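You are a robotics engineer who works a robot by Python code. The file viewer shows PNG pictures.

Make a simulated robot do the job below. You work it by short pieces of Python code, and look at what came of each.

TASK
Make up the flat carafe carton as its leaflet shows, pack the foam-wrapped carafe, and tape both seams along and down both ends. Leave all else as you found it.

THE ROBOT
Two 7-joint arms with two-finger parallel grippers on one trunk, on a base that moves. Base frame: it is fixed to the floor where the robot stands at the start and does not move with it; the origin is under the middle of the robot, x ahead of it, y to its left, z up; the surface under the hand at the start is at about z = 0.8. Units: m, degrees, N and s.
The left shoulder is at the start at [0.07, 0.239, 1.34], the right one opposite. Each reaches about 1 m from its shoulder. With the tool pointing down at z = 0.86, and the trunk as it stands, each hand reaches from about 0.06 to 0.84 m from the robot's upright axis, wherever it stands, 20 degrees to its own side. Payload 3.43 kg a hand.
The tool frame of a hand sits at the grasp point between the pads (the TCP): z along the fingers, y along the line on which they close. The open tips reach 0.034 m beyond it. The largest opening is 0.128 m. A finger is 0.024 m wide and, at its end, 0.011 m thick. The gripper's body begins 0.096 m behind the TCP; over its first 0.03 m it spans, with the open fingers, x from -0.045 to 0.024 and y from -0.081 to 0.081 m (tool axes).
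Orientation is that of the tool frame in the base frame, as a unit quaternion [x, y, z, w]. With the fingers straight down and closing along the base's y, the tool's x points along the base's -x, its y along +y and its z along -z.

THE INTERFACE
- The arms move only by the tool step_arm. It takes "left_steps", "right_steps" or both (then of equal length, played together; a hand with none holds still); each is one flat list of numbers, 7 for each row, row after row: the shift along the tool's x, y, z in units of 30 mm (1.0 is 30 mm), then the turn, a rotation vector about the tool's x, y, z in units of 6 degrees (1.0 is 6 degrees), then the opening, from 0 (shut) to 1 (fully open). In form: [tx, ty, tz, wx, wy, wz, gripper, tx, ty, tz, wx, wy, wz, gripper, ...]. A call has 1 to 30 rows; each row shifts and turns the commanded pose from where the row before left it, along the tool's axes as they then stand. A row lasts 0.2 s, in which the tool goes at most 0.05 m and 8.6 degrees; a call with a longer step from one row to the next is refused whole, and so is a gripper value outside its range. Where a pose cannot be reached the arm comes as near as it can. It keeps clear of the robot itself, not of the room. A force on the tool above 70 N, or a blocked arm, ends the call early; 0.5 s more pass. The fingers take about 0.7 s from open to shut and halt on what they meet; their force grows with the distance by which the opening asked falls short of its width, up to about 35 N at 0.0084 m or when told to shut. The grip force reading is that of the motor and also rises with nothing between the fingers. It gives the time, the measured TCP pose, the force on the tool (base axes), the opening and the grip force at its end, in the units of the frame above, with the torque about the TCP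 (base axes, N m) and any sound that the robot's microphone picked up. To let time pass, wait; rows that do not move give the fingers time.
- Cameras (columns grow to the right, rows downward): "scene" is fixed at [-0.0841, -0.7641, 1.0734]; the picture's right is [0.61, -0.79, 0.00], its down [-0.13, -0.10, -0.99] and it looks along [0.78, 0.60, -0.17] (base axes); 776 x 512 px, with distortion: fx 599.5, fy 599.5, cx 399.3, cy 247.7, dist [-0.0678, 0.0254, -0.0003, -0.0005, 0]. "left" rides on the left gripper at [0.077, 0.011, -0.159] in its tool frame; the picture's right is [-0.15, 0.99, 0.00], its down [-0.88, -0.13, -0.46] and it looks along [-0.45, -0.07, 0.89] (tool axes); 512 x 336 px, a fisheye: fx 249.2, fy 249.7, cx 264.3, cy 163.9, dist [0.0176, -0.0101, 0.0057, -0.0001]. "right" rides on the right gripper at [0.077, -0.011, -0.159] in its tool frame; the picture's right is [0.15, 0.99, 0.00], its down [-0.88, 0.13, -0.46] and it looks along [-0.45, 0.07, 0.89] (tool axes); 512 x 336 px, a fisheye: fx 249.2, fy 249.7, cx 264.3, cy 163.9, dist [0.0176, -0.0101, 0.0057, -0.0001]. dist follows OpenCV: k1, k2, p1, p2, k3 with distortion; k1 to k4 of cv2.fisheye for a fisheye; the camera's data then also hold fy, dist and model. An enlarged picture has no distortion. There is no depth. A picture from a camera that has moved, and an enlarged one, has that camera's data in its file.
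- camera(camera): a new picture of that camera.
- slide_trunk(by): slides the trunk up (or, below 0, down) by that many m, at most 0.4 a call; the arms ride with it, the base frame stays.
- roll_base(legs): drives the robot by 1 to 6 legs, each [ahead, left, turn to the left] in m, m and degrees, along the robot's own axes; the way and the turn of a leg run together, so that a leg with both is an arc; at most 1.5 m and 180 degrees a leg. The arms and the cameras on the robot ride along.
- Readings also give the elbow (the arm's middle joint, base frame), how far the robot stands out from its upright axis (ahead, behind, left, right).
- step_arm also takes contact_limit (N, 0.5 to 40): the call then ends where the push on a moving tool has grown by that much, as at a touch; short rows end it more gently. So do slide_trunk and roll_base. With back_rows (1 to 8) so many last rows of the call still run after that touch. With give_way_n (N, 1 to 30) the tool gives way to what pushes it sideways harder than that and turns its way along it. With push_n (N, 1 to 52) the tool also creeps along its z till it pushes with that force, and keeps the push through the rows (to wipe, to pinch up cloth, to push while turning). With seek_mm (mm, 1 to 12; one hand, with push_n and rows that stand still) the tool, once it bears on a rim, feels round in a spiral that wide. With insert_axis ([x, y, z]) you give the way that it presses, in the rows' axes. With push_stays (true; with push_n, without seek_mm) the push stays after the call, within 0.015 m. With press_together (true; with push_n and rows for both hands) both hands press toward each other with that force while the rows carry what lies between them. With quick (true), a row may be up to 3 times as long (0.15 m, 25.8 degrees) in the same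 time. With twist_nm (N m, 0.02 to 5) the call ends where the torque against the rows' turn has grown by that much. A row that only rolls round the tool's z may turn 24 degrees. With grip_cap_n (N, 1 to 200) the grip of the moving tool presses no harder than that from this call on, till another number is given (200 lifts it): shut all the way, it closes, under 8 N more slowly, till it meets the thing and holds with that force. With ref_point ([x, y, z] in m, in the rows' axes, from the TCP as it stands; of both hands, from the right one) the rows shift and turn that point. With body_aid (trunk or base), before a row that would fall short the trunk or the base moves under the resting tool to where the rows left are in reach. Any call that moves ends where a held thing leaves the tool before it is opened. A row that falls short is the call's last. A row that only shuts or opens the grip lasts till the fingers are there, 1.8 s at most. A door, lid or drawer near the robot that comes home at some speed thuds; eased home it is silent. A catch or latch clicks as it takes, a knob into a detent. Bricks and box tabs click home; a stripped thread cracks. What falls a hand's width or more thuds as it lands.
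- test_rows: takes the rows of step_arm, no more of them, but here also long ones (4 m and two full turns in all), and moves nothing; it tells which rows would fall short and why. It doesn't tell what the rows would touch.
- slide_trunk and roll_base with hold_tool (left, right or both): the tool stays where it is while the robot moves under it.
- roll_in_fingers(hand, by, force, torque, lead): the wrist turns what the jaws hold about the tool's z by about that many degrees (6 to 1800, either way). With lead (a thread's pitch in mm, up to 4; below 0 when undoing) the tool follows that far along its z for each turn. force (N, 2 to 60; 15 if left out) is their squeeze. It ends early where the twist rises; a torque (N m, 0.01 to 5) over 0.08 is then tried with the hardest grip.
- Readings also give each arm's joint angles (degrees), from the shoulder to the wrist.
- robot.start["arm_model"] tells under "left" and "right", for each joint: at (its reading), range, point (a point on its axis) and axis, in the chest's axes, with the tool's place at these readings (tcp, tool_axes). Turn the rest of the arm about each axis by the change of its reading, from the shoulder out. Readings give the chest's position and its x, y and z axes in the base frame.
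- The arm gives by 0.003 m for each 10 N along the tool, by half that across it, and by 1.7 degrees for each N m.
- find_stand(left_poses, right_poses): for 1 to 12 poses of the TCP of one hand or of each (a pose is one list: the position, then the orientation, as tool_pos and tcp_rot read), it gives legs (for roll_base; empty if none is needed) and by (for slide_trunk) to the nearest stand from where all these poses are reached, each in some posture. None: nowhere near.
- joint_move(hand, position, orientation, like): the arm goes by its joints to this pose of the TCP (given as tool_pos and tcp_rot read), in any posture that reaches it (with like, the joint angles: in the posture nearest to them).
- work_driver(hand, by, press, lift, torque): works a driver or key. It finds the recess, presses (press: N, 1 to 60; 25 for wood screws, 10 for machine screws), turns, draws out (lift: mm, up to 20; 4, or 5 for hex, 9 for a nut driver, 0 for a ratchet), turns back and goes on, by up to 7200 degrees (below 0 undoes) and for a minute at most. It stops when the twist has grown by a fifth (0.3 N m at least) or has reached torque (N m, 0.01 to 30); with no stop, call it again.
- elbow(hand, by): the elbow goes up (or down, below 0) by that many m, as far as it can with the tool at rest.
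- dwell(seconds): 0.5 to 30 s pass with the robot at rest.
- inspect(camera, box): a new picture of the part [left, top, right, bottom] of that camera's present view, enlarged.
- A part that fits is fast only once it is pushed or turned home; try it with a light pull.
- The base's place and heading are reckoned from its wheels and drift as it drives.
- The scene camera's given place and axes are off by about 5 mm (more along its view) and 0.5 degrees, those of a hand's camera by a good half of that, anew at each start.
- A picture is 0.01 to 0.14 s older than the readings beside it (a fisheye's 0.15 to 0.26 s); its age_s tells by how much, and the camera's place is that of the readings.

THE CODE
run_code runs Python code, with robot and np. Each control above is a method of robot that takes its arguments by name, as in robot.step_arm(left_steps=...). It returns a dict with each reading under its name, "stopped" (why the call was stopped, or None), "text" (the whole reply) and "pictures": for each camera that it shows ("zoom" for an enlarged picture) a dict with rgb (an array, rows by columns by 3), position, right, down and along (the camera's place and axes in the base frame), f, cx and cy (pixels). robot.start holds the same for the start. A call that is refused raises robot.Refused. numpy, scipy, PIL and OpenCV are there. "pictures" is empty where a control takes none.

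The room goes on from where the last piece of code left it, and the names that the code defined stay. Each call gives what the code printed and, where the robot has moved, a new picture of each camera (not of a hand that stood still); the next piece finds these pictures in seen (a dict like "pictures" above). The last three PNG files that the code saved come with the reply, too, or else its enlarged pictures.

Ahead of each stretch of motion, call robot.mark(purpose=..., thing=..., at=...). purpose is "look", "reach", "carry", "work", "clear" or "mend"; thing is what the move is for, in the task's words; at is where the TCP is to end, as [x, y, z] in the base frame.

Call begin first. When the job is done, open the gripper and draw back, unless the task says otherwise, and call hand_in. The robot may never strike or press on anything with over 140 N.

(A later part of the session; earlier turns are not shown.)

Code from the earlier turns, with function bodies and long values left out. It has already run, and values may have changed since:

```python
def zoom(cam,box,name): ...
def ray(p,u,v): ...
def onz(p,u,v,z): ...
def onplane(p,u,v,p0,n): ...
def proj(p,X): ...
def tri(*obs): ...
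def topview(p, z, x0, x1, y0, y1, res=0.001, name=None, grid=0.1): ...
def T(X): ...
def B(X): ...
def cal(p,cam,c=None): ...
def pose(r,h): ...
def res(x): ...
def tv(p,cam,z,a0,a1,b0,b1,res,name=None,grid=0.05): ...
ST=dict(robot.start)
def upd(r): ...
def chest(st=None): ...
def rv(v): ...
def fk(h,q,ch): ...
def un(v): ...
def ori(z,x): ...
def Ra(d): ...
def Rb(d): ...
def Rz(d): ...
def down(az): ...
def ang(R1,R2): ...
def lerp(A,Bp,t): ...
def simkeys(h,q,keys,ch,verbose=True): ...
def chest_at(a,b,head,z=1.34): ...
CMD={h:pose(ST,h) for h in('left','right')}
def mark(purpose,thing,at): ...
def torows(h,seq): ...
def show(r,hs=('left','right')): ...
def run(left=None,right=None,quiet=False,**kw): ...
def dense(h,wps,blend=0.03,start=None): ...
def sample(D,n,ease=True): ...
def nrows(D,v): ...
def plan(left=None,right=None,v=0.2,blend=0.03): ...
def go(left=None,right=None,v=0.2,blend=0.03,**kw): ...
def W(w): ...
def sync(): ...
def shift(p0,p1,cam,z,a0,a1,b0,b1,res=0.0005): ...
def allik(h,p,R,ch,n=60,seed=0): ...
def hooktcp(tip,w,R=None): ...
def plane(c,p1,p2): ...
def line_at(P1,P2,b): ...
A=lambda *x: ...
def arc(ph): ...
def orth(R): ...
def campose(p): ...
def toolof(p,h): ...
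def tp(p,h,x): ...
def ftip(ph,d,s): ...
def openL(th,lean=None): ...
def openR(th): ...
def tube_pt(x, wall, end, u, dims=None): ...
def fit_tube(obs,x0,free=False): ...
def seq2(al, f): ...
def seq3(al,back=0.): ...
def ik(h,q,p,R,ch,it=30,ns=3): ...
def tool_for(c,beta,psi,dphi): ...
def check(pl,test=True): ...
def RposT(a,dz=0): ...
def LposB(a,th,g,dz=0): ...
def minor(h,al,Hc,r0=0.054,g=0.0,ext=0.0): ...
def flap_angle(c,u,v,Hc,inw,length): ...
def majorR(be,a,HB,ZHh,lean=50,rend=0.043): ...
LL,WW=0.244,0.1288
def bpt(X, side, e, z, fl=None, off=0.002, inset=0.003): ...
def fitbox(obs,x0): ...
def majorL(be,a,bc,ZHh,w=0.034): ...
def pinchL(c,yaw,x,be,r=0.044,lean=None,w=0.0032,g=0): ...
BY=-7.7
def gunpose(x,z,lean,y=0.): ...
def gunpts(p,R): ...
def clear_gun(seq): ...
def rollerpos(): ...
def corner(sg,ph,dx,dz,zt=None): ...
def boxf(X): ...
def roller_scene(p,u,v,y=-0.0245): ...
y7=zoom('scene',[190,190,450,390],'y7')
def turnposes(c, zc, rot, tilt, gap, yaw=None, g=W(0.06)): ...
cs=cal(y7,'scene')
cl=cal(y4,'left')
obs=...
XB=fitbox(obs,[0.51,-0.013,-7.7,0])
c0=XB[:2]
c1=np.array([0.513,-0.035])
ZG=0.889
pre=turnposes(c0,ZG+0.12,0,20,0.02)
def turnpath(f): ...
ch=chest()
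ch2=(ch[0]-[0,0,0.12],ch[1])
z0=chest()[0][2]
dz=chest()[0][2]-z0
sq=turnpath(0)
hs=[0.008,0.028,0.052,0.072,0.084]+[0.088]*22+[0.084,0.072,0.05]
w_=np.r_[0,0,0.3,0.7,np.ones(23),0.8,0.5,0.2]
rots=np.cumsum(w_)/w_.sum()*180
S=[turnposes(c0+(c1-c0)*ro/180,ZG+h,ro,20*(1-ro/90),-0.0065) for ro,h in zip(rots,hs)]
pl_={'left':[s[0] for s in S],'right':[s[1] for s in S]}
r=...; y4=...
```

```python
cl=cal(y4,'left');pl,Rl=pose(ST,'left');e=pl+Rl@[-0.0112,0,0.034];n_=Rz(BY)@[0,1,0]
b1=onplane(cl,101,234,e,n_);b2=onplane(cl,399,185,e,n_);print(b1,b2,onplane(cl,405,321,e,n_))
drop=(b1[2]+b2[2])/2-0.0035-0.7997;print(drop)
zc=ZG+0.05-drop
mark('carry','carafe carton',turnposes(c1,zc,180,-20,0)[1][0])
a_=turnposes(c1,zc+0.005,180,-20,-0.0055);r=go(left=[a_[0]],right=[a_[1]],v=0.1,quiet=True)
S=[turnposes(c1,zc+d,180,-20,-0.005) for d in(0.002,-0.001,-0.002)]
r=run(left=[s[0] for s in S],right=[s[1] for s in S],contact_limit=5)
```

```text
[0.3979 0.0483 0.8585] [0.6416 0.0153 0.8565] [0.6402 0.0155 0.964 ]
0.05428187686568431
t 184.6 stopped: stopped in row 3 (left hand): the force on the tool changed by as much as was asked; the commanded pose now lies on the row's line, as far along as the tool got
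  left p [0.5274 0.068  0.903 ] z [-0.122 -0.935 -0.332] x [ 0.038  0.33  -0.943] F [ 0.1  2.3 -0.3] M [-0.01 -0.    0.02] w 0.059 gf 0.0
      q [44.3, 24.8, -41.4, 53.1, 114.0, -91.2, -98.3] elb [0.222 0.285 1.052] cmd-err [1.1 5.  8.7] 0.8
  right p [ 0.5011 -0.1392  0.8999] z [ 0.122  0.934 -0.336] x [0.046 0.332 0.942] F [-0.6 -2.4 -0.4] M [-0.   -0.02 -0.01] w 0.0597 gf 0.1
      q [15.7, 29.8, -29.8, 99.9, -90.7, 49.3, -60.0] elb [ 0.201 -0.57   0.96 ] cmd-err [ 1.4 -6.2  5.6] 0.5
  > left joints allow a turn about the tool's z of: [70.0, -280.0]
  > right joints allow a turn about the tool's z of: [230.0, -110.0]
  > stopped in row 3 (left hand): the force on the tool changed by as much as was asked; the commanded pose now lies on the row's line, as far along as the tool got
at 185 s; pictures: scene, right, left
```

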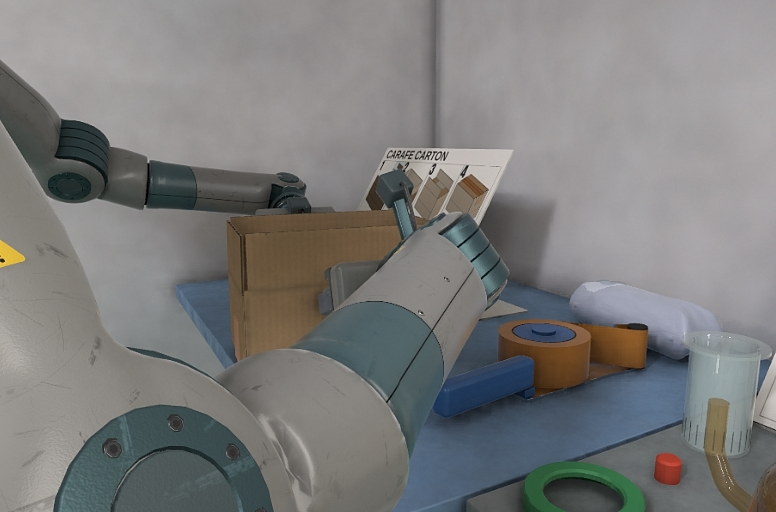

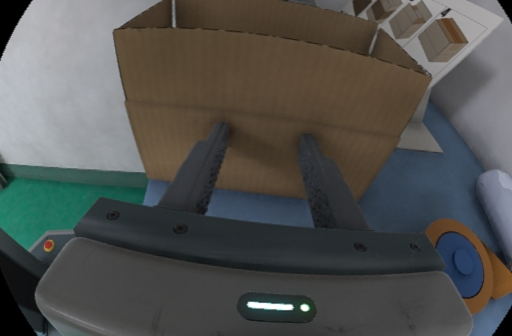

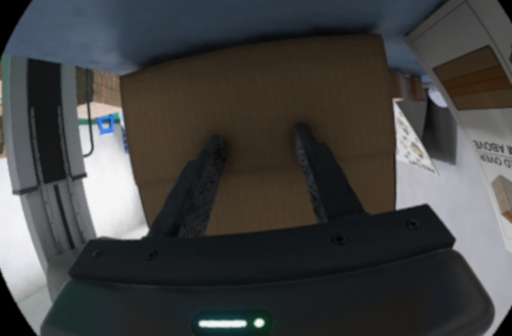

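```python
sync();BX=np.array([0.514,-0.0355]);ZH=0.9105
def spread(h,be,dz=0.,r=0.048,g=W(0.06)):
    s=1 if h=='left' else -1;t=np.radians(be);R=Rz(BY)@Ra(-25*s)@down(90)
    E=np.r_[BX,ZH]+Rz(BY)@np.array([0,s*(WW/2+r*np.sin(t)),r*np.cos(t)+dz])
    return (E-R@[s*0.0115,0,0.034],R,g)
wl={}
for h,s in(('left',1),('right',-1)):
    p,R=CMD[h];n_=Rz(BY)@[0,s,0];e=spread(h,-22,0.042)
    wl[h]=[(p+n_*0.016,R),(p+n_*0.012+[0,0,0.125],lerp((p,R),e,0.75)[1]),e]
pl_=plan(**wl,v=0.2,blend=0.012)
if check({h:pl_[h]+[spread(h,b) for b in range(-22,60,10)] for h in pl_}):
    mark('reach','long flaps of the carton',spread('right',-22)[0])
    r=run(**pl_)
    y7=zoom('scene',[190,180,470,400],'y7');y3=zoom('right',[40,0,480,230],'y3');y4=zoom('left',[40,0,480,230],'y4')
```

```text
left 18 rows; end q [ 60  32 -60  86  86 -88 -61] elbow [0.251 0.339 1.143] max b 0.348 min z 1.058 err 0.000 min|q6| 87
right 18 rows; end q [  47   31  -52  112 -117   88   -9] elbow [ 0.362 -0.537  1.074] max b -0.472 min z 0.966 err 0.000 min|q6| 50
every row is in reach
t 187.1 stopped: None
  left p [0.52   0.0154 1.0326] z [-0.05  -0.421 -0.906] x [ 0.118  0.898 -0.424] F [-0.2 -0.6 -0.1] M [-0.02 -0.04 -0.03] w 0.0589 gf 0.1
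      q [62.6, 28.7, -57.5, 93.6, 85.6, -92.5, -49.9] elb [0.273 0.317 1.158] cmd-err [-0.7  1.  -0.1] 0.5
  right p [ 0.5056 -0.0857  1.0346] z [ 0.059  0.416 -0.907] x [0.119 0.899 0.421] F [-0.3  0.6 -0.7] M [-0.04 -0.01  0.  ] w 0.0597 gf 0.1
      q [53.5, 21.9, -50.8, 109.9, -116.7, 95.3, -3.7] elb [ 0.4   -0.471  1.093] cmd-err [-1.7 -0.3  1.9] 0.3
  > left joints allow a turn about the tool's z of: [120.0, -220.0]
  > right joints allow a turn about the tool's z of: [190.0, -170.0]
at 187 s; pictures: scene, right, left, y7.png, y3.png, y4.png
```

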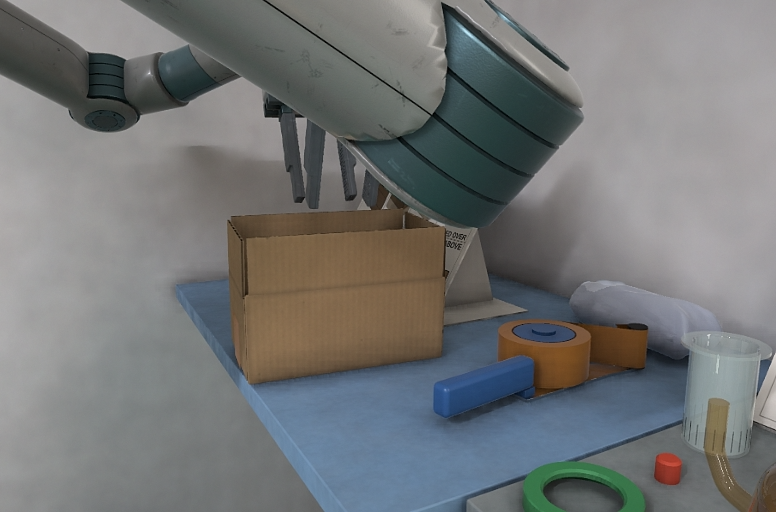

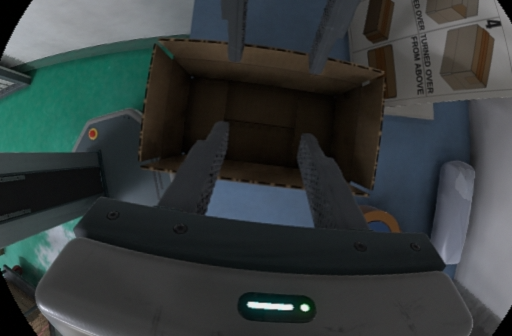

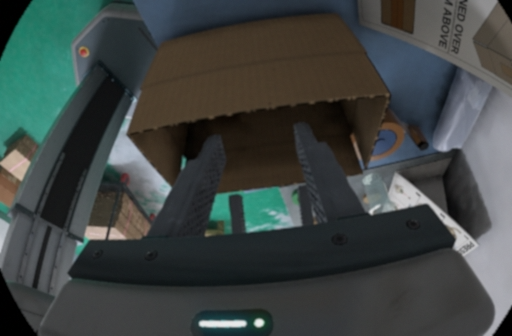

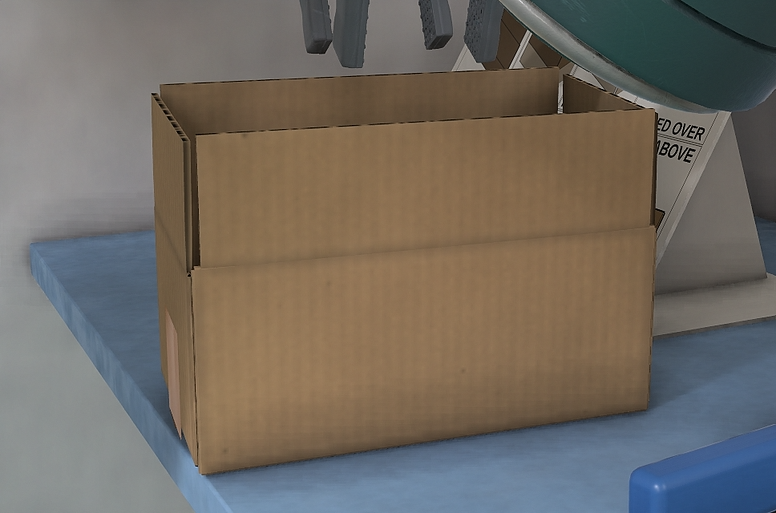

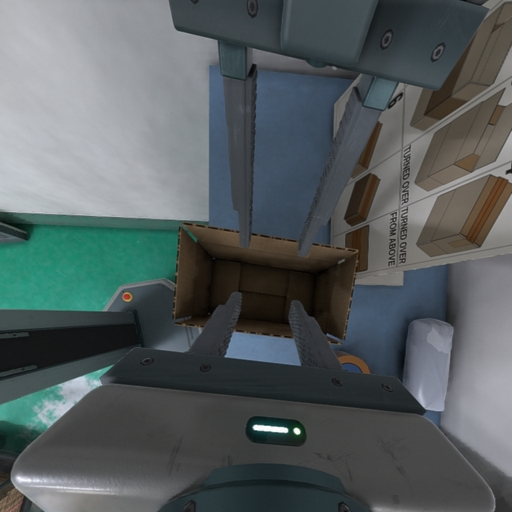

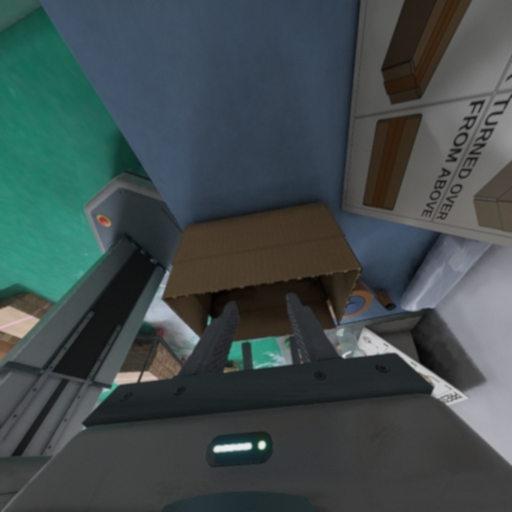

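```python
cs=cal(y7,'scene');cr=cal(seen['right'],'right')
obs=[(cs,161,85,lambda x:bpt(x,'L',-1,x[4]/1000+0.9,(x[6],.066)),2),(cs,558,68,lambda x:bpt(x,'L',1,x[4]/1000+0.9,(x[6],.066)),2),(cs,196,135,lambda x:bpt(x,'R',-1,x[4]/1000+0.9,(x[5],.066)),2),(cs,654,109,lambda x:bpt(x,'R',1,x[4]/1000+0.9,(x[5],.066)),2),
(cs,200,267,lambda x:bpt(x,'R',-1,x[4]/1000+0.9),2),(cs,651,226,lambda x:bpt(x,'R',1,x[4]/1000+0.9),2),
(cr,158,39,lambda x:bpt(x,'L',-1,x[4]/1000+0.9,(x[6],.066)),1),(cr,381,69,lambda x:bpt(x,'L',1,x[4]/1000+0.9,(x[6],.066)),1),(cr,143,168,lambda x:bpt(x,'R',-1,x[4]/1000+0.9,(x[5],.066)),1),(cr,369,192,lambda x:bpt(x,'R',1,x[4]/1000+0.9,(x[5],.066)),1)]
XB=fitbox(obs,[0.514,-0.035,-7.7,0,10,0,0])
BX=XB[:2].copy();BY=XB[2];ZH=0.9+XB[4]/1000
yc=zoom('right',[420,150,490,275],'yc');yd=zoom('scene',[560,265,735,375],'yd')
mark('work','long flaps of the carton',spread('right',58)[0])
seq=[(-22,0.028),(-22,0.008),(-16,0),(-2,0),(14,0),(30,0),(44,0),(54,0),(58,0),(58,0),(46,0),(30,0.002),(16,0.008),(10,0.028),(10,0.045)]
r=run(**{h:[spread(h,b,d) for b,d in seq] for h in('left','right')})
y3=zoom('right',[130,20,400,220],'y3')
```

```text
[ 0.5132 -0.039  -6.5197  0.2279  7.744  -2.8314  0.694 ] res [ 0.1  6.8 -1.9  5.   0.8 -0.8 -1.2 -1.9  1.6  0.6 -1.5 -0.9  2.6 -0.2 -0.4  0.6 -2.9 -0.1  0.6  1.2]
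t 190.8 stopped: None
  left p [0.5212 0.0369 1.0337] z [-0.048 -0.42  -0.906] x [ 0.105  0.9   -0.423] F [-0.1 -0.5 -0.8] M [-0.02  0.07  0.02] w 0.0589 gf 0.0
      q [62.9, 30.9, -57.3, 93.5, 86.8, -92.4, -50.9] elb [0.267 0.333 1.16 ] cmd-err [-0.6 -0.3 -2. ] 0.1
  right p [ 0.5011 -0.1151  1.0354] z [ 0.05   0.416 -0.908] x [0.103 0.902 0.419] F [ 0.1 -0.5  0.1] M [ 0.    0.   -0.03] w 0.0597 gf 0.2
      q [52.6, 25.6, -49.4, 112.7, -114.2, 95.4, -5.3] elb [ 0.389 -0.497  1.093] cmd-err [-3.4  0.1 -0.3] 0.3
  > left joints allow a turn about the tool's z of: [120.0, -220.0]
  > right joints allow a turn about the tool's z of: [190.0, -170.0]
at 191 s; pictures: scene, right, left, yc.png, yd.png, y3.png
```

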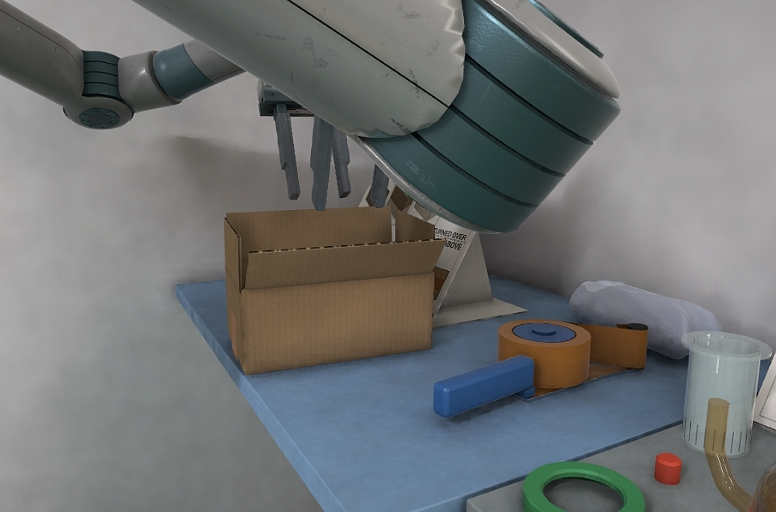

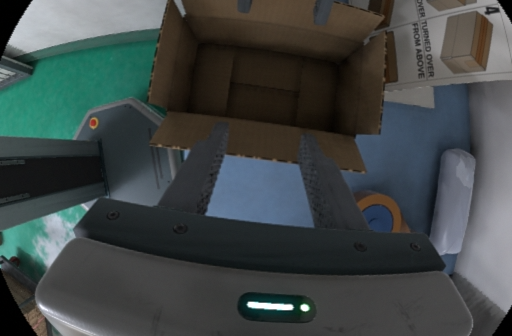

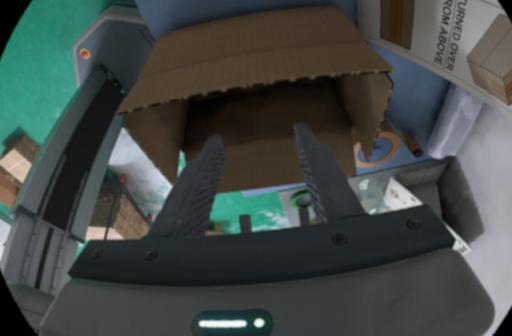

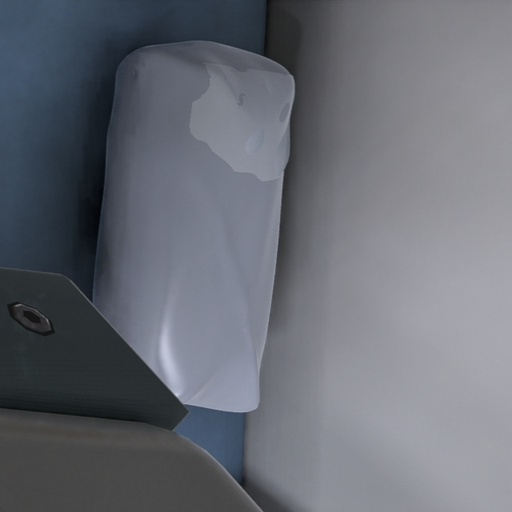

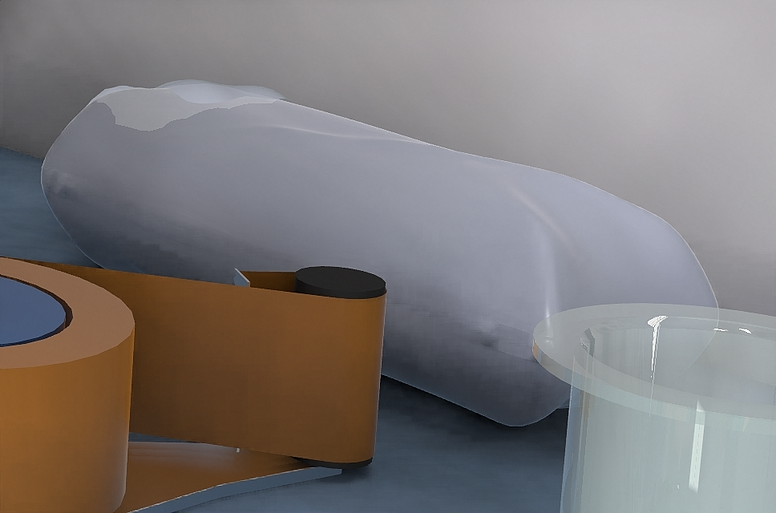

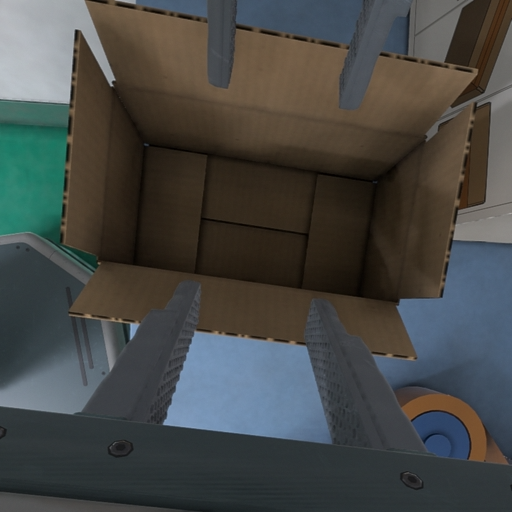

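```python
import inspect as _i
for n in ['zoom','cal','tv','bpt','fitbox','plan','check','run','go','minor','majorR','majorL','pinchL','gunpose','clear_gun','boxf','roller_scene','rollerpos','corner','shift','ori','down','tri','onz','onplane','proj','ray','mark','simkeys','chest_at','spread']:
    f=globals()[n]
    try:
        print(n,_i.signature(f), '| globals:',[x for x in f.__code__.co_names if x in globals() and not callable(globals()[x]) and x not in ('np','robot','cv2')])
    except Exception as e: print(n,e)
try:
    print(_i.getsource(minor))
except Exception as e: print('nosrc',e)
from PIL import Image
for c in ['scene','left','right']:
    r=robot.camera(camera=c)
    seen[c]=r['pictures'][c]
    Image.fromarray(seen[c]['rgb']).save(f'/tmp/{c}_now.png')
```

```text
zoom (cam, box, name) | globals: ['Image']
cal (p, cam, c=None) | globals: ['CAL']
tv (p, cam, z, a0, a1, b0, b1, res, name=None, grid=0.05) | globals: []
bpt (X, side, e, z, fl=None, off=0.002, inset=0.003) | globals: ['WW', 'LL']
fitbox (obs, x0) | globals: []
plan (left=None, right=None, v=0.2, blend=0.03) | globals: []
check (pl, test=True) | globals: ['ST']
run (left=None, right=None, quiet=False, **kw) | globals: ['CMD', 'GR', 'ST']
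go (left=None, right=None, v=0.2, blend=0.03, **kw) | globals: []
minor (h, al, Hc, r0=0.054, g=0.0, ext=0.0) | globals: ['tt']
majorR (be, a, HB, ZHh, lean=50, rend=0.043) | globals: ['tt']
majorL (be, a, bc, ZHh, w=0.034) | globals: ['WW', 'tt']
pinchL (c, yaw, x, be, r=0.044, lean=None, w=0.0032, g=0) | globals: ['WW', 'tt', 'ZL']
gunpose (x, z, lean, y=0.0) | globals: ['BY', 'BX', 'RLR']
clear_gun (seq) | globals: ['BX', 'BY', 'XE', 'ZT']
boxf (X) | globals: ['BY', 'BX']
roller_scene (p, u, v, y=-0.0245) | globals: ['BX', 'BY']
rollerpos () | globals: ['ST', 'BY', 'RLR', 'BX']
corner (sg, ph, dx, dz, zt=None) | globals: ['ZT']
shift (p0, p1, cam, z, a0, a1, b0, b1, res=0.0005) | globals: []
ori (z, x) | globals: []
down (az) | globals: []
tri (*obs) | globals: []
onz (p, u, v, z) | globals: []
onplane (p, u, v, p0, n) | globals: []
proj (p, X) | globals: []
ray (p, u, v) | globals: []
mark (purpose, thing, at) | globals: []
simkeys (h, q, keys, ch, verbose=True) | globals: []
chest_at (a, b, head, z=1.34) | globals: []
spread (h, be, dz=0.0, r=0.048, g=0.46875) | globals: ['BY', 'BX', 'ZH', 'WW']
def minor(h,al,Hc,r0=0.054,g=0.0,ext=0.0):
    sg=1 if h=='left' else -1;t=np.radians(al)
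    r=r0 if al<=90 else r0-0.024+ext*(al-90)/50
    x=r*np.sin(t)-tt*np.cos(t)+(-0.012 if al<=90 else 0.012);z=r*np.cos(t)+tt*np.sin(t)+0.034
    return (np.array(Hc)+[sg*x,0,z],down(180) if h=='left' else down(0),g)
at 191 s; pictures: scene_now.png, left_now.png, right_now.png
```

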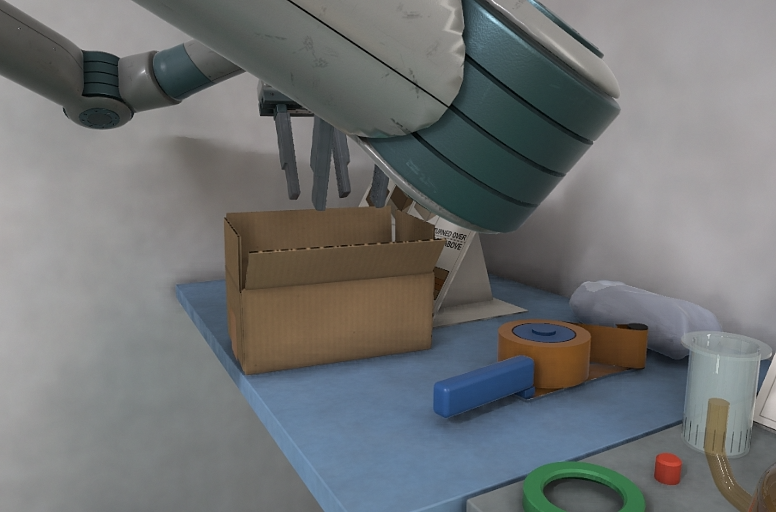

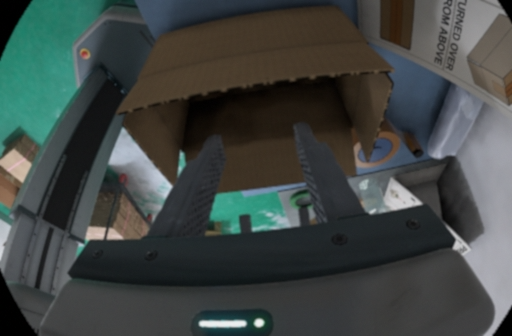

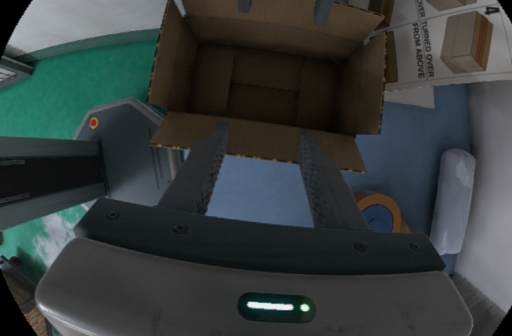

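```python
s1=zoom('scene',[200,190,470,390],'s1')
s2=zoom('scene',[550,260,750,380],'s2')
r1=zoom('right',[400,130,510,270],'r1')
print(s1['rgb'].shape,s2['rgb'].shape,r1['rgb'].shape)
```

```text
(513, 776, 3) (513, 776, 3) (512, 512, 3)
at 191 s; pictures: s1.png, s2.png, r1.png
```

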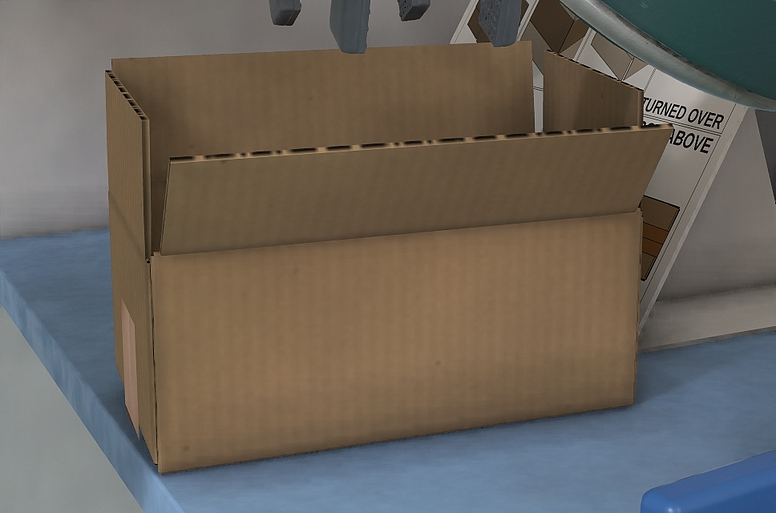

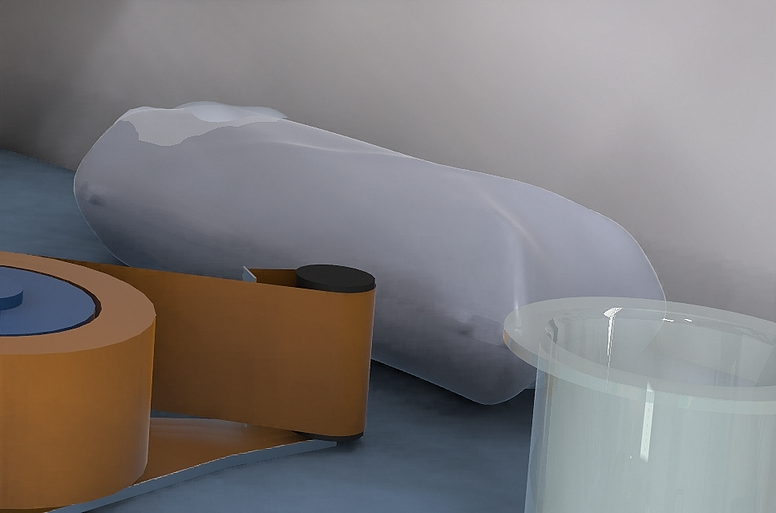

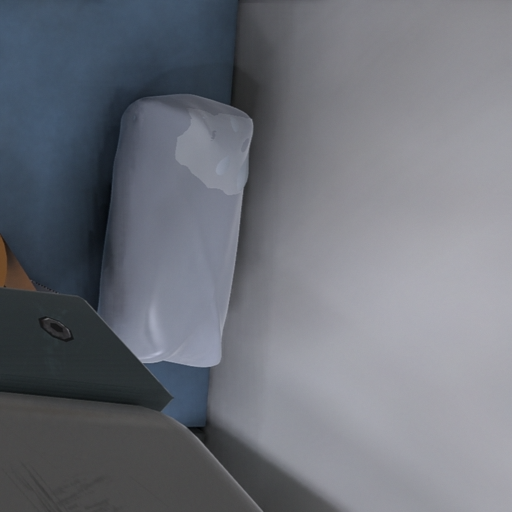

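```python
cs=cal(s1,'scene');cy3=cal(y3,'right')
obs=[(cs,162,473,lambda X:bpt(X,'R',-1,0.8025,inset=0.0),1.5),(cs,633,404,lambda X:bpt(X,'R',1,0.8025,inset=0.0),1.5),
(cs,161,254,lambda X:bpt(X,'R',-1,X[4]/1000),1.5),(cs,638,210,lambda X:bpt(X,'R',1,X[4]/1000),1.5),
(cs,170,161,lambda X:bpt(X,'R',-1,X[4]/1000,(X[5],0.066)),1.5),(cs,672,127,lambda X:bpt(X,'R',1,X[4]/1000,(X[5],0.066)),1.5),
(cs,111,59,lambda X:bpt(X,'L',-1,X[4]/1000,(X[6],0.066),off=-0.002),1.5),(cs,531,41,lambda X:bpt(X,'L',1,X[4]/1000,(X[6],0.066),off=-0.002),1.5),
(cs,105,71,lambda X:bpt(X,'N',1,X[4]/1000-0.0035,(X[7],0.0645)),1.5),(cs,143,120,lambda X:bpt(X,'N',-1,X[4]/1000-0.0035,(X[7],0.0645)),1.5),
(cs,544,52,lambda X:bpt(X,'F',1,X[4]/1000-0.0035,(X[8],0.0645),off=-0.002),1.5),(cs,641,91,lambda X:bpt(X,'F',-1,X[4]/1000-0.0035,(X[8],0.0645),off=0),1.5),
(cy3,70,314,lambda X:bpt(X,'R',-1,X[4]/1000,(X[5],0.066),off=0),1.5),(cy3,415,358,lambda X:bpt(X,'R',1,X[4]/1000,(X[5],0.066),off=0),1.5),
(cy3,478,68,lambda X:bpt(X,'L',1,X[4]/1000,(X[6],0.066),off=0),1.5),
(cy3,78,31,lambda X:bpt(X,'N',1,X[4]/1000-0.0035,(X[7],0.0645),off=0),1.5),(cy3,63,245,lambda X:bpt(X,'N',-1,X[4]/1000-0.0035,(X[7],0.0645),off=0),1.5),
(cy3,474,104,lambda X:bpt(X,'F',1,X[4]/1000-0.0035,(X[8],0.0645),off=0),1.5),(cy3,443,296,lambda X:bpt(X,'F',-1,X[4]/1000-0.0035,(X[8],0.0645),off=0),1.5)]
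XB=fitbox(obs,[0.513,-0.03,-6,0,909,-30,-15,0,0])
c2=cal(s2,'scene');cr=cal(r1,'right')
print('cam',cr['position'])
# silhouettes of the carafe: planes tangent
for nm,pts in (('near',[(115,160),(100,290)]),('far',[(244,195),(224,320)]),('tableback',[(238,10),(233,95),(209,375),(206,425)]),('ends',[(170,94),(190,365),(252,122),(124,112),(220,362)])):
    for z in (0.80,0.835,0.87):
        print(nm,z,[np.round(onz(cr,u,v,z)[:2],3) for u,v in pts])
print([np.round(onz(c2,u,v,0.8),3) for u,v in [(0,149),(70,170),(490,404),(375,360),(120,262)]])
for a in (0.9,0.93,0.96):
    print(a,[np.round(onplane(c2,u,v,np.array([a,0,0.]),np.array([1,0,0.])),3) for u,v in [(75,185),(140,108),(290,119),(430,162),(600,215),(665,295)]])
print(tri((c2,140,143),(cr,176,158)),tri((c2,283,118),(cr,232,194)))
```

```text
[  0.5155  -0.01    -6.3955  -0.1692 909.5529 -41.3525 -13.6743   0.051   -2.3734] res [ 1.7  2.3  3.7  0.9 -0.7 -1.9 -2.3 -2.5  0.1  0.8  1.5 -1.1  0.4  9.3 -2.1  7.4  0.8  8.6 -1.8 -2.1  0.3  5.9 -0.  -3.1 -2.2 -0.4  1.4  0.8 -4.
  0.8  4.   0.6 -0.6 -5.5 -0.9 -0.4  0.9 -2.5]
cam [ 0.4911 -0.1101  1.2109]
near 0.8 [array([ 0.886, -0.149]), array([ 0.879, -0.265])]
near 0.835 [array([ 0.852, -0.146]), array([ 0.846, -0.252])]
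near 0.87 [array([ 0.819, -0.142]), array([ 0.813, -0.239])]
far 0.8 [array([ 1.011, -0.179]), array([ 1.   , -0.293])]
far 0.835 [array([ 0.966, -0.173]), array([ 0.957, -0.277])]
far 0.87 [array([ 0.922, -0.167]), array([ 0.913, -0.262])]
tableback 0.8 [array([ 0.992, -0.016]), array([ 0.993, -0.09 ]), array([ 0.989, -0.344]), array([ 0.99 , -0.391])]
tableback 0.835 [array([ 0.949, -0.024]), array([ 0.95 , -0.092]), array([ 0.947, -0.324]), array([ 0.948, -0.367])]
tableback 0.87 [array([ 0.907, -0.032]), array([ 0.908, -0.093]), array([ 0.905, -0.304]), array([ 0.905, -0.343])]
ends 0.8 [array([ 0.933, -0.09 ]), array([ 0.97 , -0.334]), array([ 1.013, -0.114]), array([ 0.892, -0.107]), array([ 0.999, -0.332])]
ends 0.835 [array([ 0.896, -0.092]), array([ 0.929, -0.315]), array([ 0.969, -0.113]), array([ 0.858, -0.107]), array([ 0.956, -0.313])]
ends 0.87 [array([ 0.858, -0.094]), array([ 0.889, -0.296]), array([ 0.924, -0.113]), array([ 0.823, -0.108]), array([ 0.913, -0.294])]
[array([0.985, 0.066, 0.8  ]), array([0.986, 0.02 , 0.8  ]), array([ 0.883, -0.279,  0.8  ]), array([ 0.886, -0.23 ,  0.8  ]), array([ 0.896, -0.099,  0.8  ])]
0.9 [array([ 0.9  , -0.068,  0.825]), array([ 0.9  , -0.101,  0.865]), array([ 0.9  , -0.175,  0.876]), array([ 0.9  , -0.236,  0.873]), array([ 0.9  , -0.301,  0.869]), array([ 0.9  , -0.325,  0.849])]
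0.93 [array([ 0.93 , -0.038,  0.814]), array([ 0.93 , -0.073,  0.856]), array([ 0.93 , -0.15 ,  0.867]), array([ 0.93 , -0.214,  0.864]), array([ 0.93 , -0.281,  0.86 ]), array([ 0.93 , -0.307,  0.839])]
0.96 [array([ 0.96 , -0.009,  0.803]), array([ 0.96 , -0.046,  0.847]), array([ 0.96 , -0.126,  0.858]), array([ 0.96 , -0.192,  0.855]), array([ 0.96 , -0.262,  0.851]), array([ 0.96 , -0.289,  0.829])]
(array([ 0.865 , -0.1388,  0.8658]), [0.0042, 0.0042]) (array([ 0.9077, -0.1658,  0.8735]), [0.0003, 0.0003])
at 191 s; pictures: none, as the robot has not moved
```

```python
BX=XB[:2].copy();BY=XB[2]
ch=chest();print(ch, ST['text'][:1500] if 'text' in ST else '')
q0=np.array(ST['right_joint angles'],float)
CC=np.array([0.900,-0.203,0.838]);CAZ=85.6
def cgrip(tilt,up=0.018,back=0):
    R=Rz(CAZ-90)@Rb(-tilt)@down(90);return CC-R[:,2]*(up+back),R
print(cgrip(15)[1][:,2])
for fw in (0.06,0.08,0.10,0.12):
  for tilt in (10,15,20):
    c=(ch[0]+fw*np.array([np.cos(np.radians(10)),np.sin(np.radians(10)),0]),ch[1])
    print(fw,tilt,end=' ')
    q=simkeys('right',q0,[('pre',*cgrip(tilt,back=0.11))],c,False);simkeys('right',q,[('grip',*cgrip(tilt))],c)
s3=zoom('scene',[250,70,420,220],'s3')
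```

```text
(array([-0.0648, -0.1703,  1.3187]), array([[ 0.9849, -0.1733,  0.0044],
       [ 0.1733,  0.9849,  0.001 ],
       [-0.0045, -0.0002,  1.    ]])) time_s: 190.8
left_tool_pos: [0.4942, -0.1697, 1.0337]
left_tcp_rot: [0.844, 0.491, -0.187, 0.109]
left_force: [-0.3, -0.4, -0.8]
left_wrist_torque: [0.01, 0.07, 0.02]
left_grip_width: 0.0589
left_gripper_force: 0.0
left_joint angles: [62.9, 30.9, -57.3, 93.5, 86.8, -92.4, -50.9]
left_elbow: [0.3759, 0.202, 1.1604]
right_tool_pos: [0.4163, -0.3017, 1.0354]
right_tcp_rot: [0.844, 0.492, 0.186, -0.107]
right_force: [-0.1, -0.5, 0.1]
right_wrist_torque: [0.0, 0.0, -0.03]
right_grip_width: 0.0597
right_gripper_force: 0.2
right_joint angles: [52.6, 25.6, -49.4, 112.7, -114.2, 95.4, -5.3]
right_elbow: [0.1641, -0.6101, 1.093]
left joints allow a turn about the tool's z of: [120.0, -220.0]
right joints allow a turn about the tool's z of: [190.0, -170.0]
trunk travel left (down, up): [-0.8, 0.14]
robot x, y, heading: [-0.1324, -0.1269, -12.9]
stands out: [0.704, 0.299, 0.523, 0.484]
chest position: [-0.1262, -0.1314, 1.3187]
chest axes: [[0.9743, -0.2253, -0.0045], [0.2253, 0.9743, -0.0002], [0.0044, -0.0008, 1.0]]
[ 0.2581 -0.0199 -0.9659]
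0.06 10 r grip      q [  71    1  -67   12 -121   62  -64] elb [ 0.5  -0.29  1.19] maxb -0.29 err 0.034
0.06 15 r grip      q [  70    1  -63   14 -128   60  -62] elb [ 0.5  -0.29  1.18] maxb -0.29 err 0.021
0.06 20 r grip      q [  70   -2  -66    6 -126   55  -63] elb [ 0.49 -0.27  1.19] maxb -0.27 err 0.012
0.08 10 r grip      q [  69    3  -63   17 -125   65  -62] elb [ 0.52 -0.3   1.18] maxb -0.28 err 0.021
0.08 15 r grip      q [  72   -3  -64    2 -124   58  -68] elb [ 0.51 -0.26  1.2 ] maxb -0.26 err 0.009
0.08 20 r grip      q [  66    7  -64   28 -133   63  -52] elb [ 0.51 -0.33  1.16] maxb -0.33 err 0.000
0.1 10 r grip      q [  72   -2  -63    3 -122   64  -69] elb [ 0.53 -0.26  1.2 ] maxb -0.26 err 0.007
0.1 15 r grip      q [  66    8  -64   30 -129   68  -53] elb [ 0.53 -0.34  1.16] maxb -0.34 err 0.000
0.1 20 r grip      q [  63   12  -65   42 -135   67  -46] elb [ 0.53 -0.37  1.14] maxb -0.37 err 0.000
0.12 10 r grip      q [  66    9  -64   31 -126   72  -55] elb [ 0.56 -0.34  1.16] maxb -0.34 err 0.000
0.12 15 r grip      q [  63   13  -65   43 -131   72  -47] elb [ 0.55 -0.37  1.14] maxb -0.37 err 0.000
0.12 20 r grip      q [  61   16  -66   51 -136   70  -41] elb [ 0.54 -0.39  1.13] maxb -0.39 err 0.000
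at 191 s; pictures: s3.png
```

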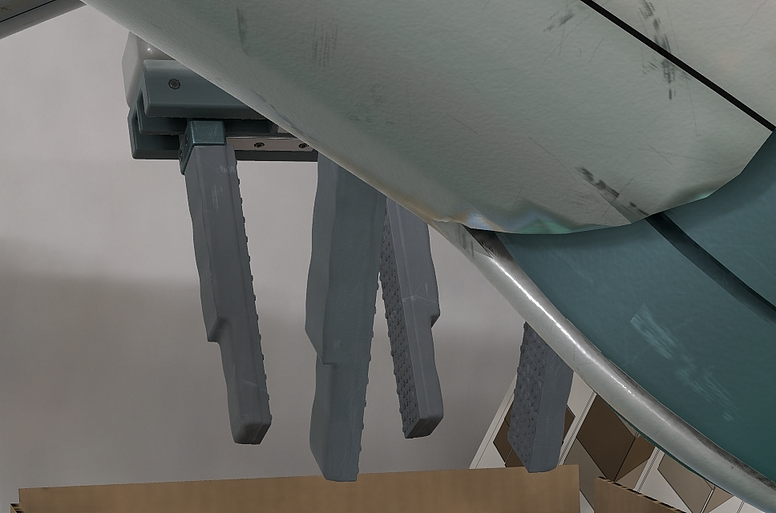

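```python
FW=0.11;dB=FW*np.array([np.cos(np.radians(10)),np.sin(np.radians(10)),0])
pp,Rp=cgrip(15,back=0.10)
pl=plan(left=[(np.array([0.335,0.012,1.04]),down(180+BY),0)],right=[(pp-dB,Rp,W(0.108))],v=0.2)
if check(pl):
    mark('reach','foam-wrapped carafe',pp)
    r=run(**pl)
    if not r['stopped']:
        r=upd(robot.roll_base(legs=[[FW,0,0]]));sync();show(r);print(chest()[0])
```

```text
left 15 rows; end q [  66   31  -70  131   79 -109   79] elbow [0.275 0.328 1.173] max b 0.353 min z 1.158 err 0.000 min|q6| 92
right 15 rows; end q [  67   19  -64   60 -129   84  -40] elbow [ 0.442 -0.433  1.173] max b -0.433 min z 1.100 err 0.000 min|q6| 84
every row is in reach
t 194.8 stopped: None
  left p [0.3359 0.012  1.0405] z [-0.002  0.002 -1.   ] x [-0.994  0.112  0.002] F [ 0.5 -0.3 -0.1] M [ 0.01  0.02 -0.03] w 0.0 gf 27.5
      q [75.1, 32.6, -80.2, 131.9, 81.5, -99.6, 81.1] elb [0.283 0.341 1.228] cmd-err [0.9 0.  0.5] 0.2
  right p [ 0.7616 -0.22    0.9532] z [ 0.256 -0.02  -0.966] x [ 0.071  0.997 -0.002] F [ 0.6 -0.4  0.6] M [ 0.   -0.01  0.02] w 0.1067 gf 0.0
      q [66.6, 18.8, -62.3, 61.6, -130.5, 85.8, -40.1] elb [ 0.439 -0.439  1.168] cmd-err [ 0.4 -0.2  1.2] 0.4
  > left joints allow a turn about the tool's z of: [250.0, -90.0]
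  > right joints allow a turn about the tool's z of: [230.0, -140.0]
t 197.1 stopped: None
  left p [0.4458 0.0295 1.039 ] z [-0.002 -0.    -1.   ] x [-0.993  0.114  0.002] F [ 0.3  0.  -0.1] M [0.   0.02 0.04] w 0.0 gf 26.9
      q [75.1, 32.6, -80.2, 131.9, 81.5, -99.6, 81.1] elb [0.392 0.361 1.226] cmd-err [0. 0. 0.] 0.0
  right p [ 0.8706 -0.2021  0.954 ] z [ 0.258 -0.021 -0.966] x [ 0.073  0.997 -0.002] F [-0.3  0.1  0.3] M [ 0.03 -0.01  0.03] w 0.1067 gf 0.1
      q [66.6, 18.9, -62.3, 61.9, -130.4, 85.9, -40.0] elb [ 0.55  -0.419  1.167] cmd-err [0. 0. 0.] 0.0
[ 0.046  -0.1502  1.3184]
at 197 s; pictures: scene, right, left
```

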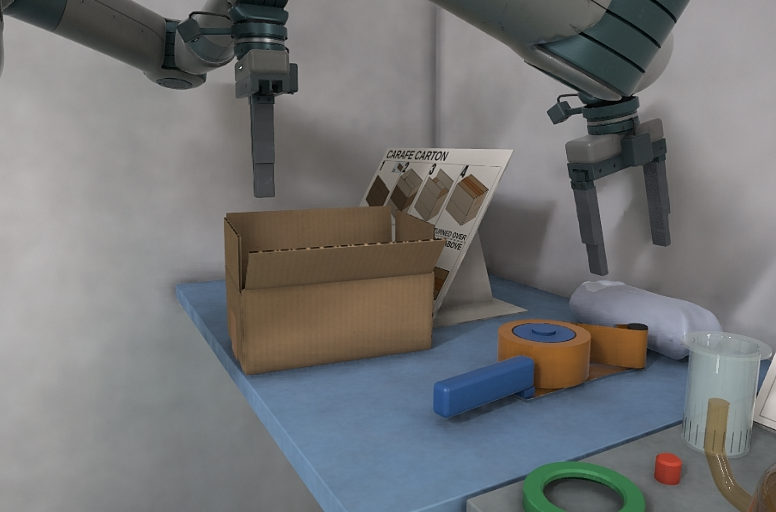

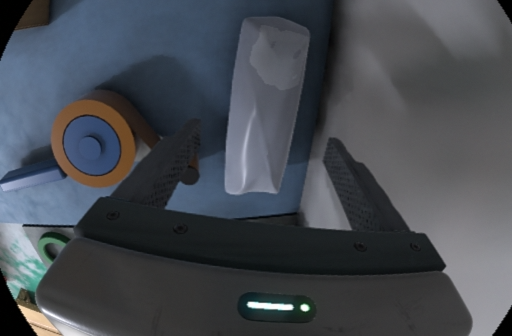

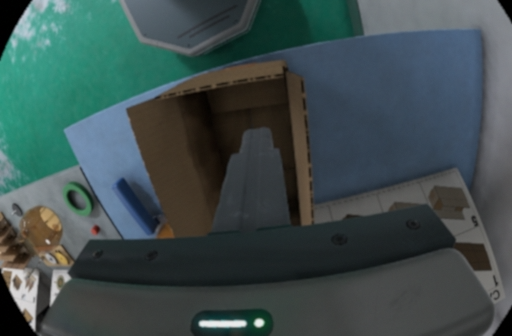

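```python
pc_pre=seen['right']
tv(seen['right'],'right',0.84,0.78,1.02,-0.34,-0.06,0.0004,'tvc',0.02)
s4=zoom('scene',[350,140,530,330],'s4')
r2=zoom('right',[170,5,360,205],'r2')
```

```text
at 197 s; pictures: tvc.png, s4.png, r2.png
```

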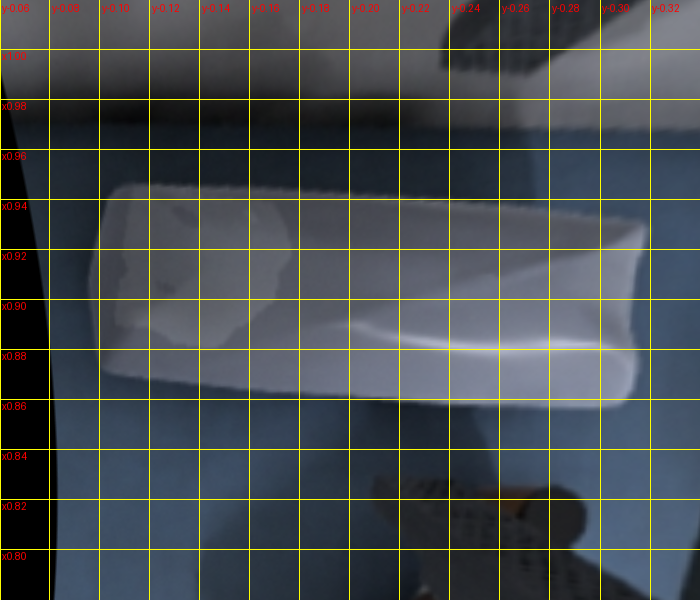

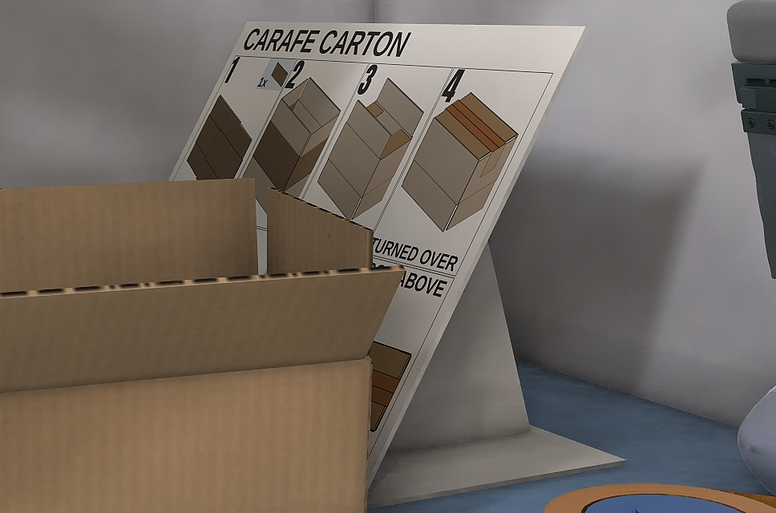

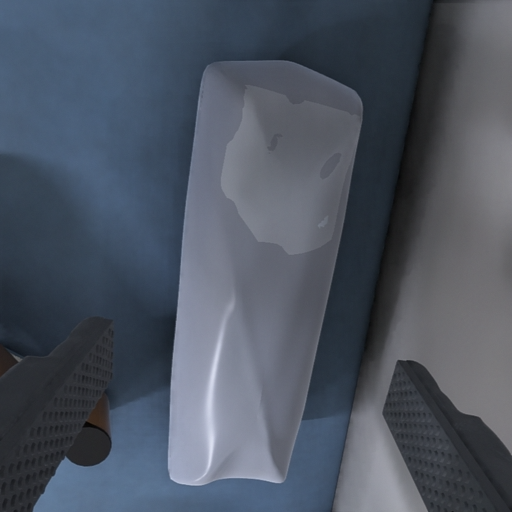

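```python
CC=np.array([0.901,-0.2045,0.838])
pg,Rg=cgrip(15,up=0.018)
pl=plan(right=[(pg,Rg,W(0.104))],v=0.1)
if check(pl):
    mark('reach','foam-wrapped carafe',pg)
    r=run(**pl)
    if not r['stopped'] and np.linalg.norm(ST['right_force'])<3:
        r=run(right=[(pg,Rg,0)]*4,grip_cap_n=22)
```

```text
right 7 rows; end q [  64   11  -63   38 -132   71  -50] elbow [ 0.543 -0.358  1.146] max b -0.358 min z 1.146 err 0.000 min|q6| 71
every row is in reach
t 199.0 stopped: None
  right p [ 0.8959 -0.2041  0.8552] z [ 0.259 -0.017 -0.966] x [0.074 0.997 0.002] F [ 0.5  0.1 -0.2] M [-0.01 -0.02  0.03] w 0.104 gf 0.1
      q [63.9, 12.0, -64.3, 41.1, -131.2, 71.3, -48.4] elb [ 0.542 -0.373  1.146] cmd-err [-0.5  0.1 -0.2] 0.2
  > right joints allow a turn about the tool's z of: [230.0, -120.0]
t 200.9 stopped: None
  right p [ 0.8965 -0.2043  0.8551] z [ 0.256 -0.021 -0.966] x [ 0.08   0.997 -0.   ] F [-0.8 -0.2 -0.7] M [ 0.02 -0.    0.01] w 0.0849 gf 20.7
      q [64.1, 11.7, -64.3, 40.4, -131.1, 71.3, -48.5] elb [ 0.542 -0.368  1.146] cmd-err [ 0.1 -0.1 -0.3] 0.2
  > right joints allow a turn about the tool's z of: [230.0, -120.0]
at 201 s; pictures: scene, right
```

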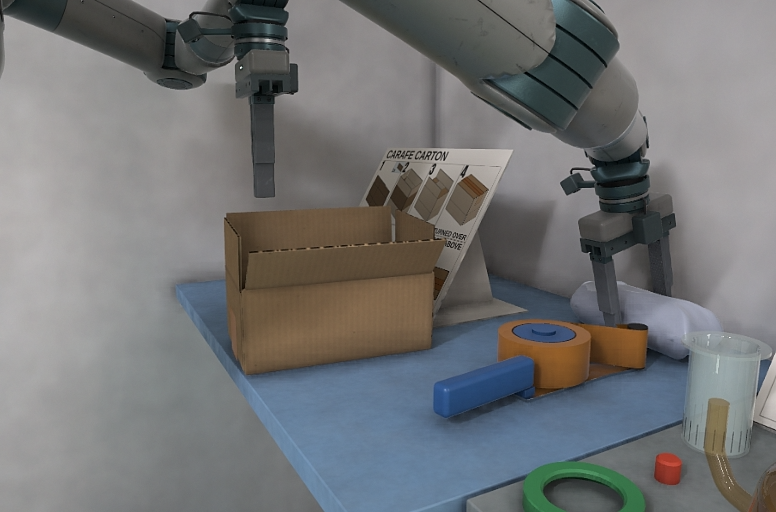

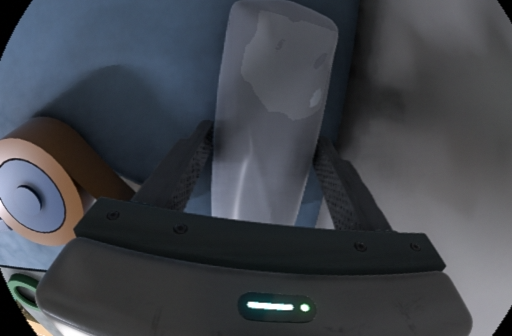

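```python
pc_grip=seen['right']
pu=np.array([0.835,-0.205,1.02])
pl=plan(right=[(pg+[-0.003,0,0.06],Rg,0),(pu,Rg,0)],v=0.13)
if check(pl):
    mark('carry','foam-wrapped carafe',[BX[0],BX[1],0.866])
    r=run(**pl)
```

```text
right 9 rows; end q [  69   23  -62   74 -127   94  -34] elbow [ 0.553 -0.449  1.189] max b -0.365 min z 1.150 err 0.000 min|q6| 72
every row is in reach
t 203.3 stopped: None
  right p [ 0.8346 -0.2033  1.0214] z [ 0.256 -0.021 -0.966] x [ 0.08   0.997 -0.   ] F [-0.8  0.3 -3.3] M [-0.02  0.01  0.02] w 0.0849 gf 20.4
      q [68.8, 23.3, -61.0, 75.8, -127.4, 95.5, -33.2] elb [ 0.55  -0.453  1.188] cmd-err [-0.4  1.7  1.4] 0.2
  > right joints allow a turn about the tool's z of: [230.0, -140.0]
at 203 s; pictures: scene, right
```

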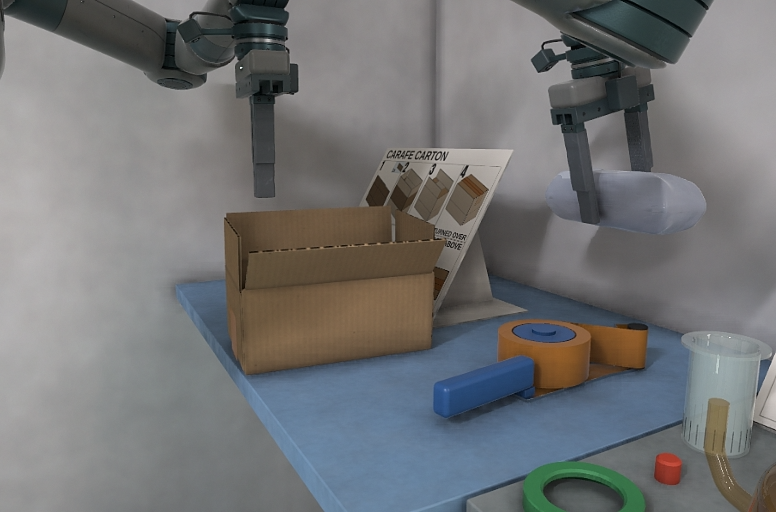

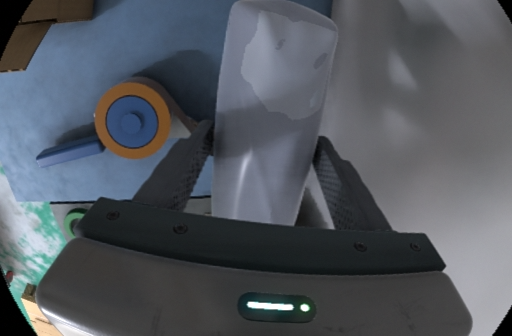

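```python
mark('carry','foam-wrapped carafe',[BX[0],BX[1],0.873])
r=upd(robot.roll_base(legs=[[-FW,0,0]]));sync();show(r);print(chest()[0])
c0=CMD['right'];c1=(np.array([BX[0],BX[1],1.055]),down(BY))
m=lerp(c0,c1,0.25)
pl=plan(right=[(np.r_[m[0][:2],1.06],m[1],0),(c1[0],c1[1],0)],v=0.16)
if not r['stopped'] and check(pl): r=run(**pl)
```

```text
t 205.4 stopped: None
  left p [0.336  0.0093 1.0402] z [-0.004  0.001 -1.   ] x [-0.993  0.114  0.004] F [ 0.1 -0.1  0.6] M [ 0.01 -0.03  0.02] w 0.0 gf 27.6
      q [75.1, 32.6, -80.2, 132.0, 81.5, -99.7, 81.2] elb [0.285 0.341 1.227] cmd-err [0. 0. 0.] 0.0
  right p [ 0.7264 -0.2248  1.0209] z [ 0.256 -0.021 -0.966] x [ 0.08   0.997 -0.   ] F [-0.5  0.5 -3.5] M [ 0.01 -0.01  0.03] w 0.0849 gf 20.5
      q [68.7, 23.4, -61.0, 75.9, -127.4, 95.5, -33.2] elb [ 0.441 -0.47   1.189] cmd-err [0. 0. 0.] 0.0
[-0.0618 -0.1714  1.3187]
right 19 rows; end q [  68    3  -62   85 -116  113   88] elbow [ 0.439 -0.318  1.173] max b -0.318 min z 1.172 err 0.000 min|q6| 96
every row is in reach
t 210.2 stopped: None
  right p [ 0.5146 -0.0096  1.0559] z [-0.     0.002 -1.   ] x [ 0.994 -0.108 -0.001] F [ 0.1 -0.1 -3.2] M [ 0.03 -0.02  0.  ] w 0.0849 gf 20.8
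      q [78.6, 6.8, -77.5, 86.3, -102.4, 100.0, 93.3] elb [ 0.461 -0.342  1.243] cmd-err [-0.9  0.4  0.9] 0.2
  > right joints allow a turn about the tool's z of: [80.0, -260.0]
at 210 s; pictures: scene, right, left
```

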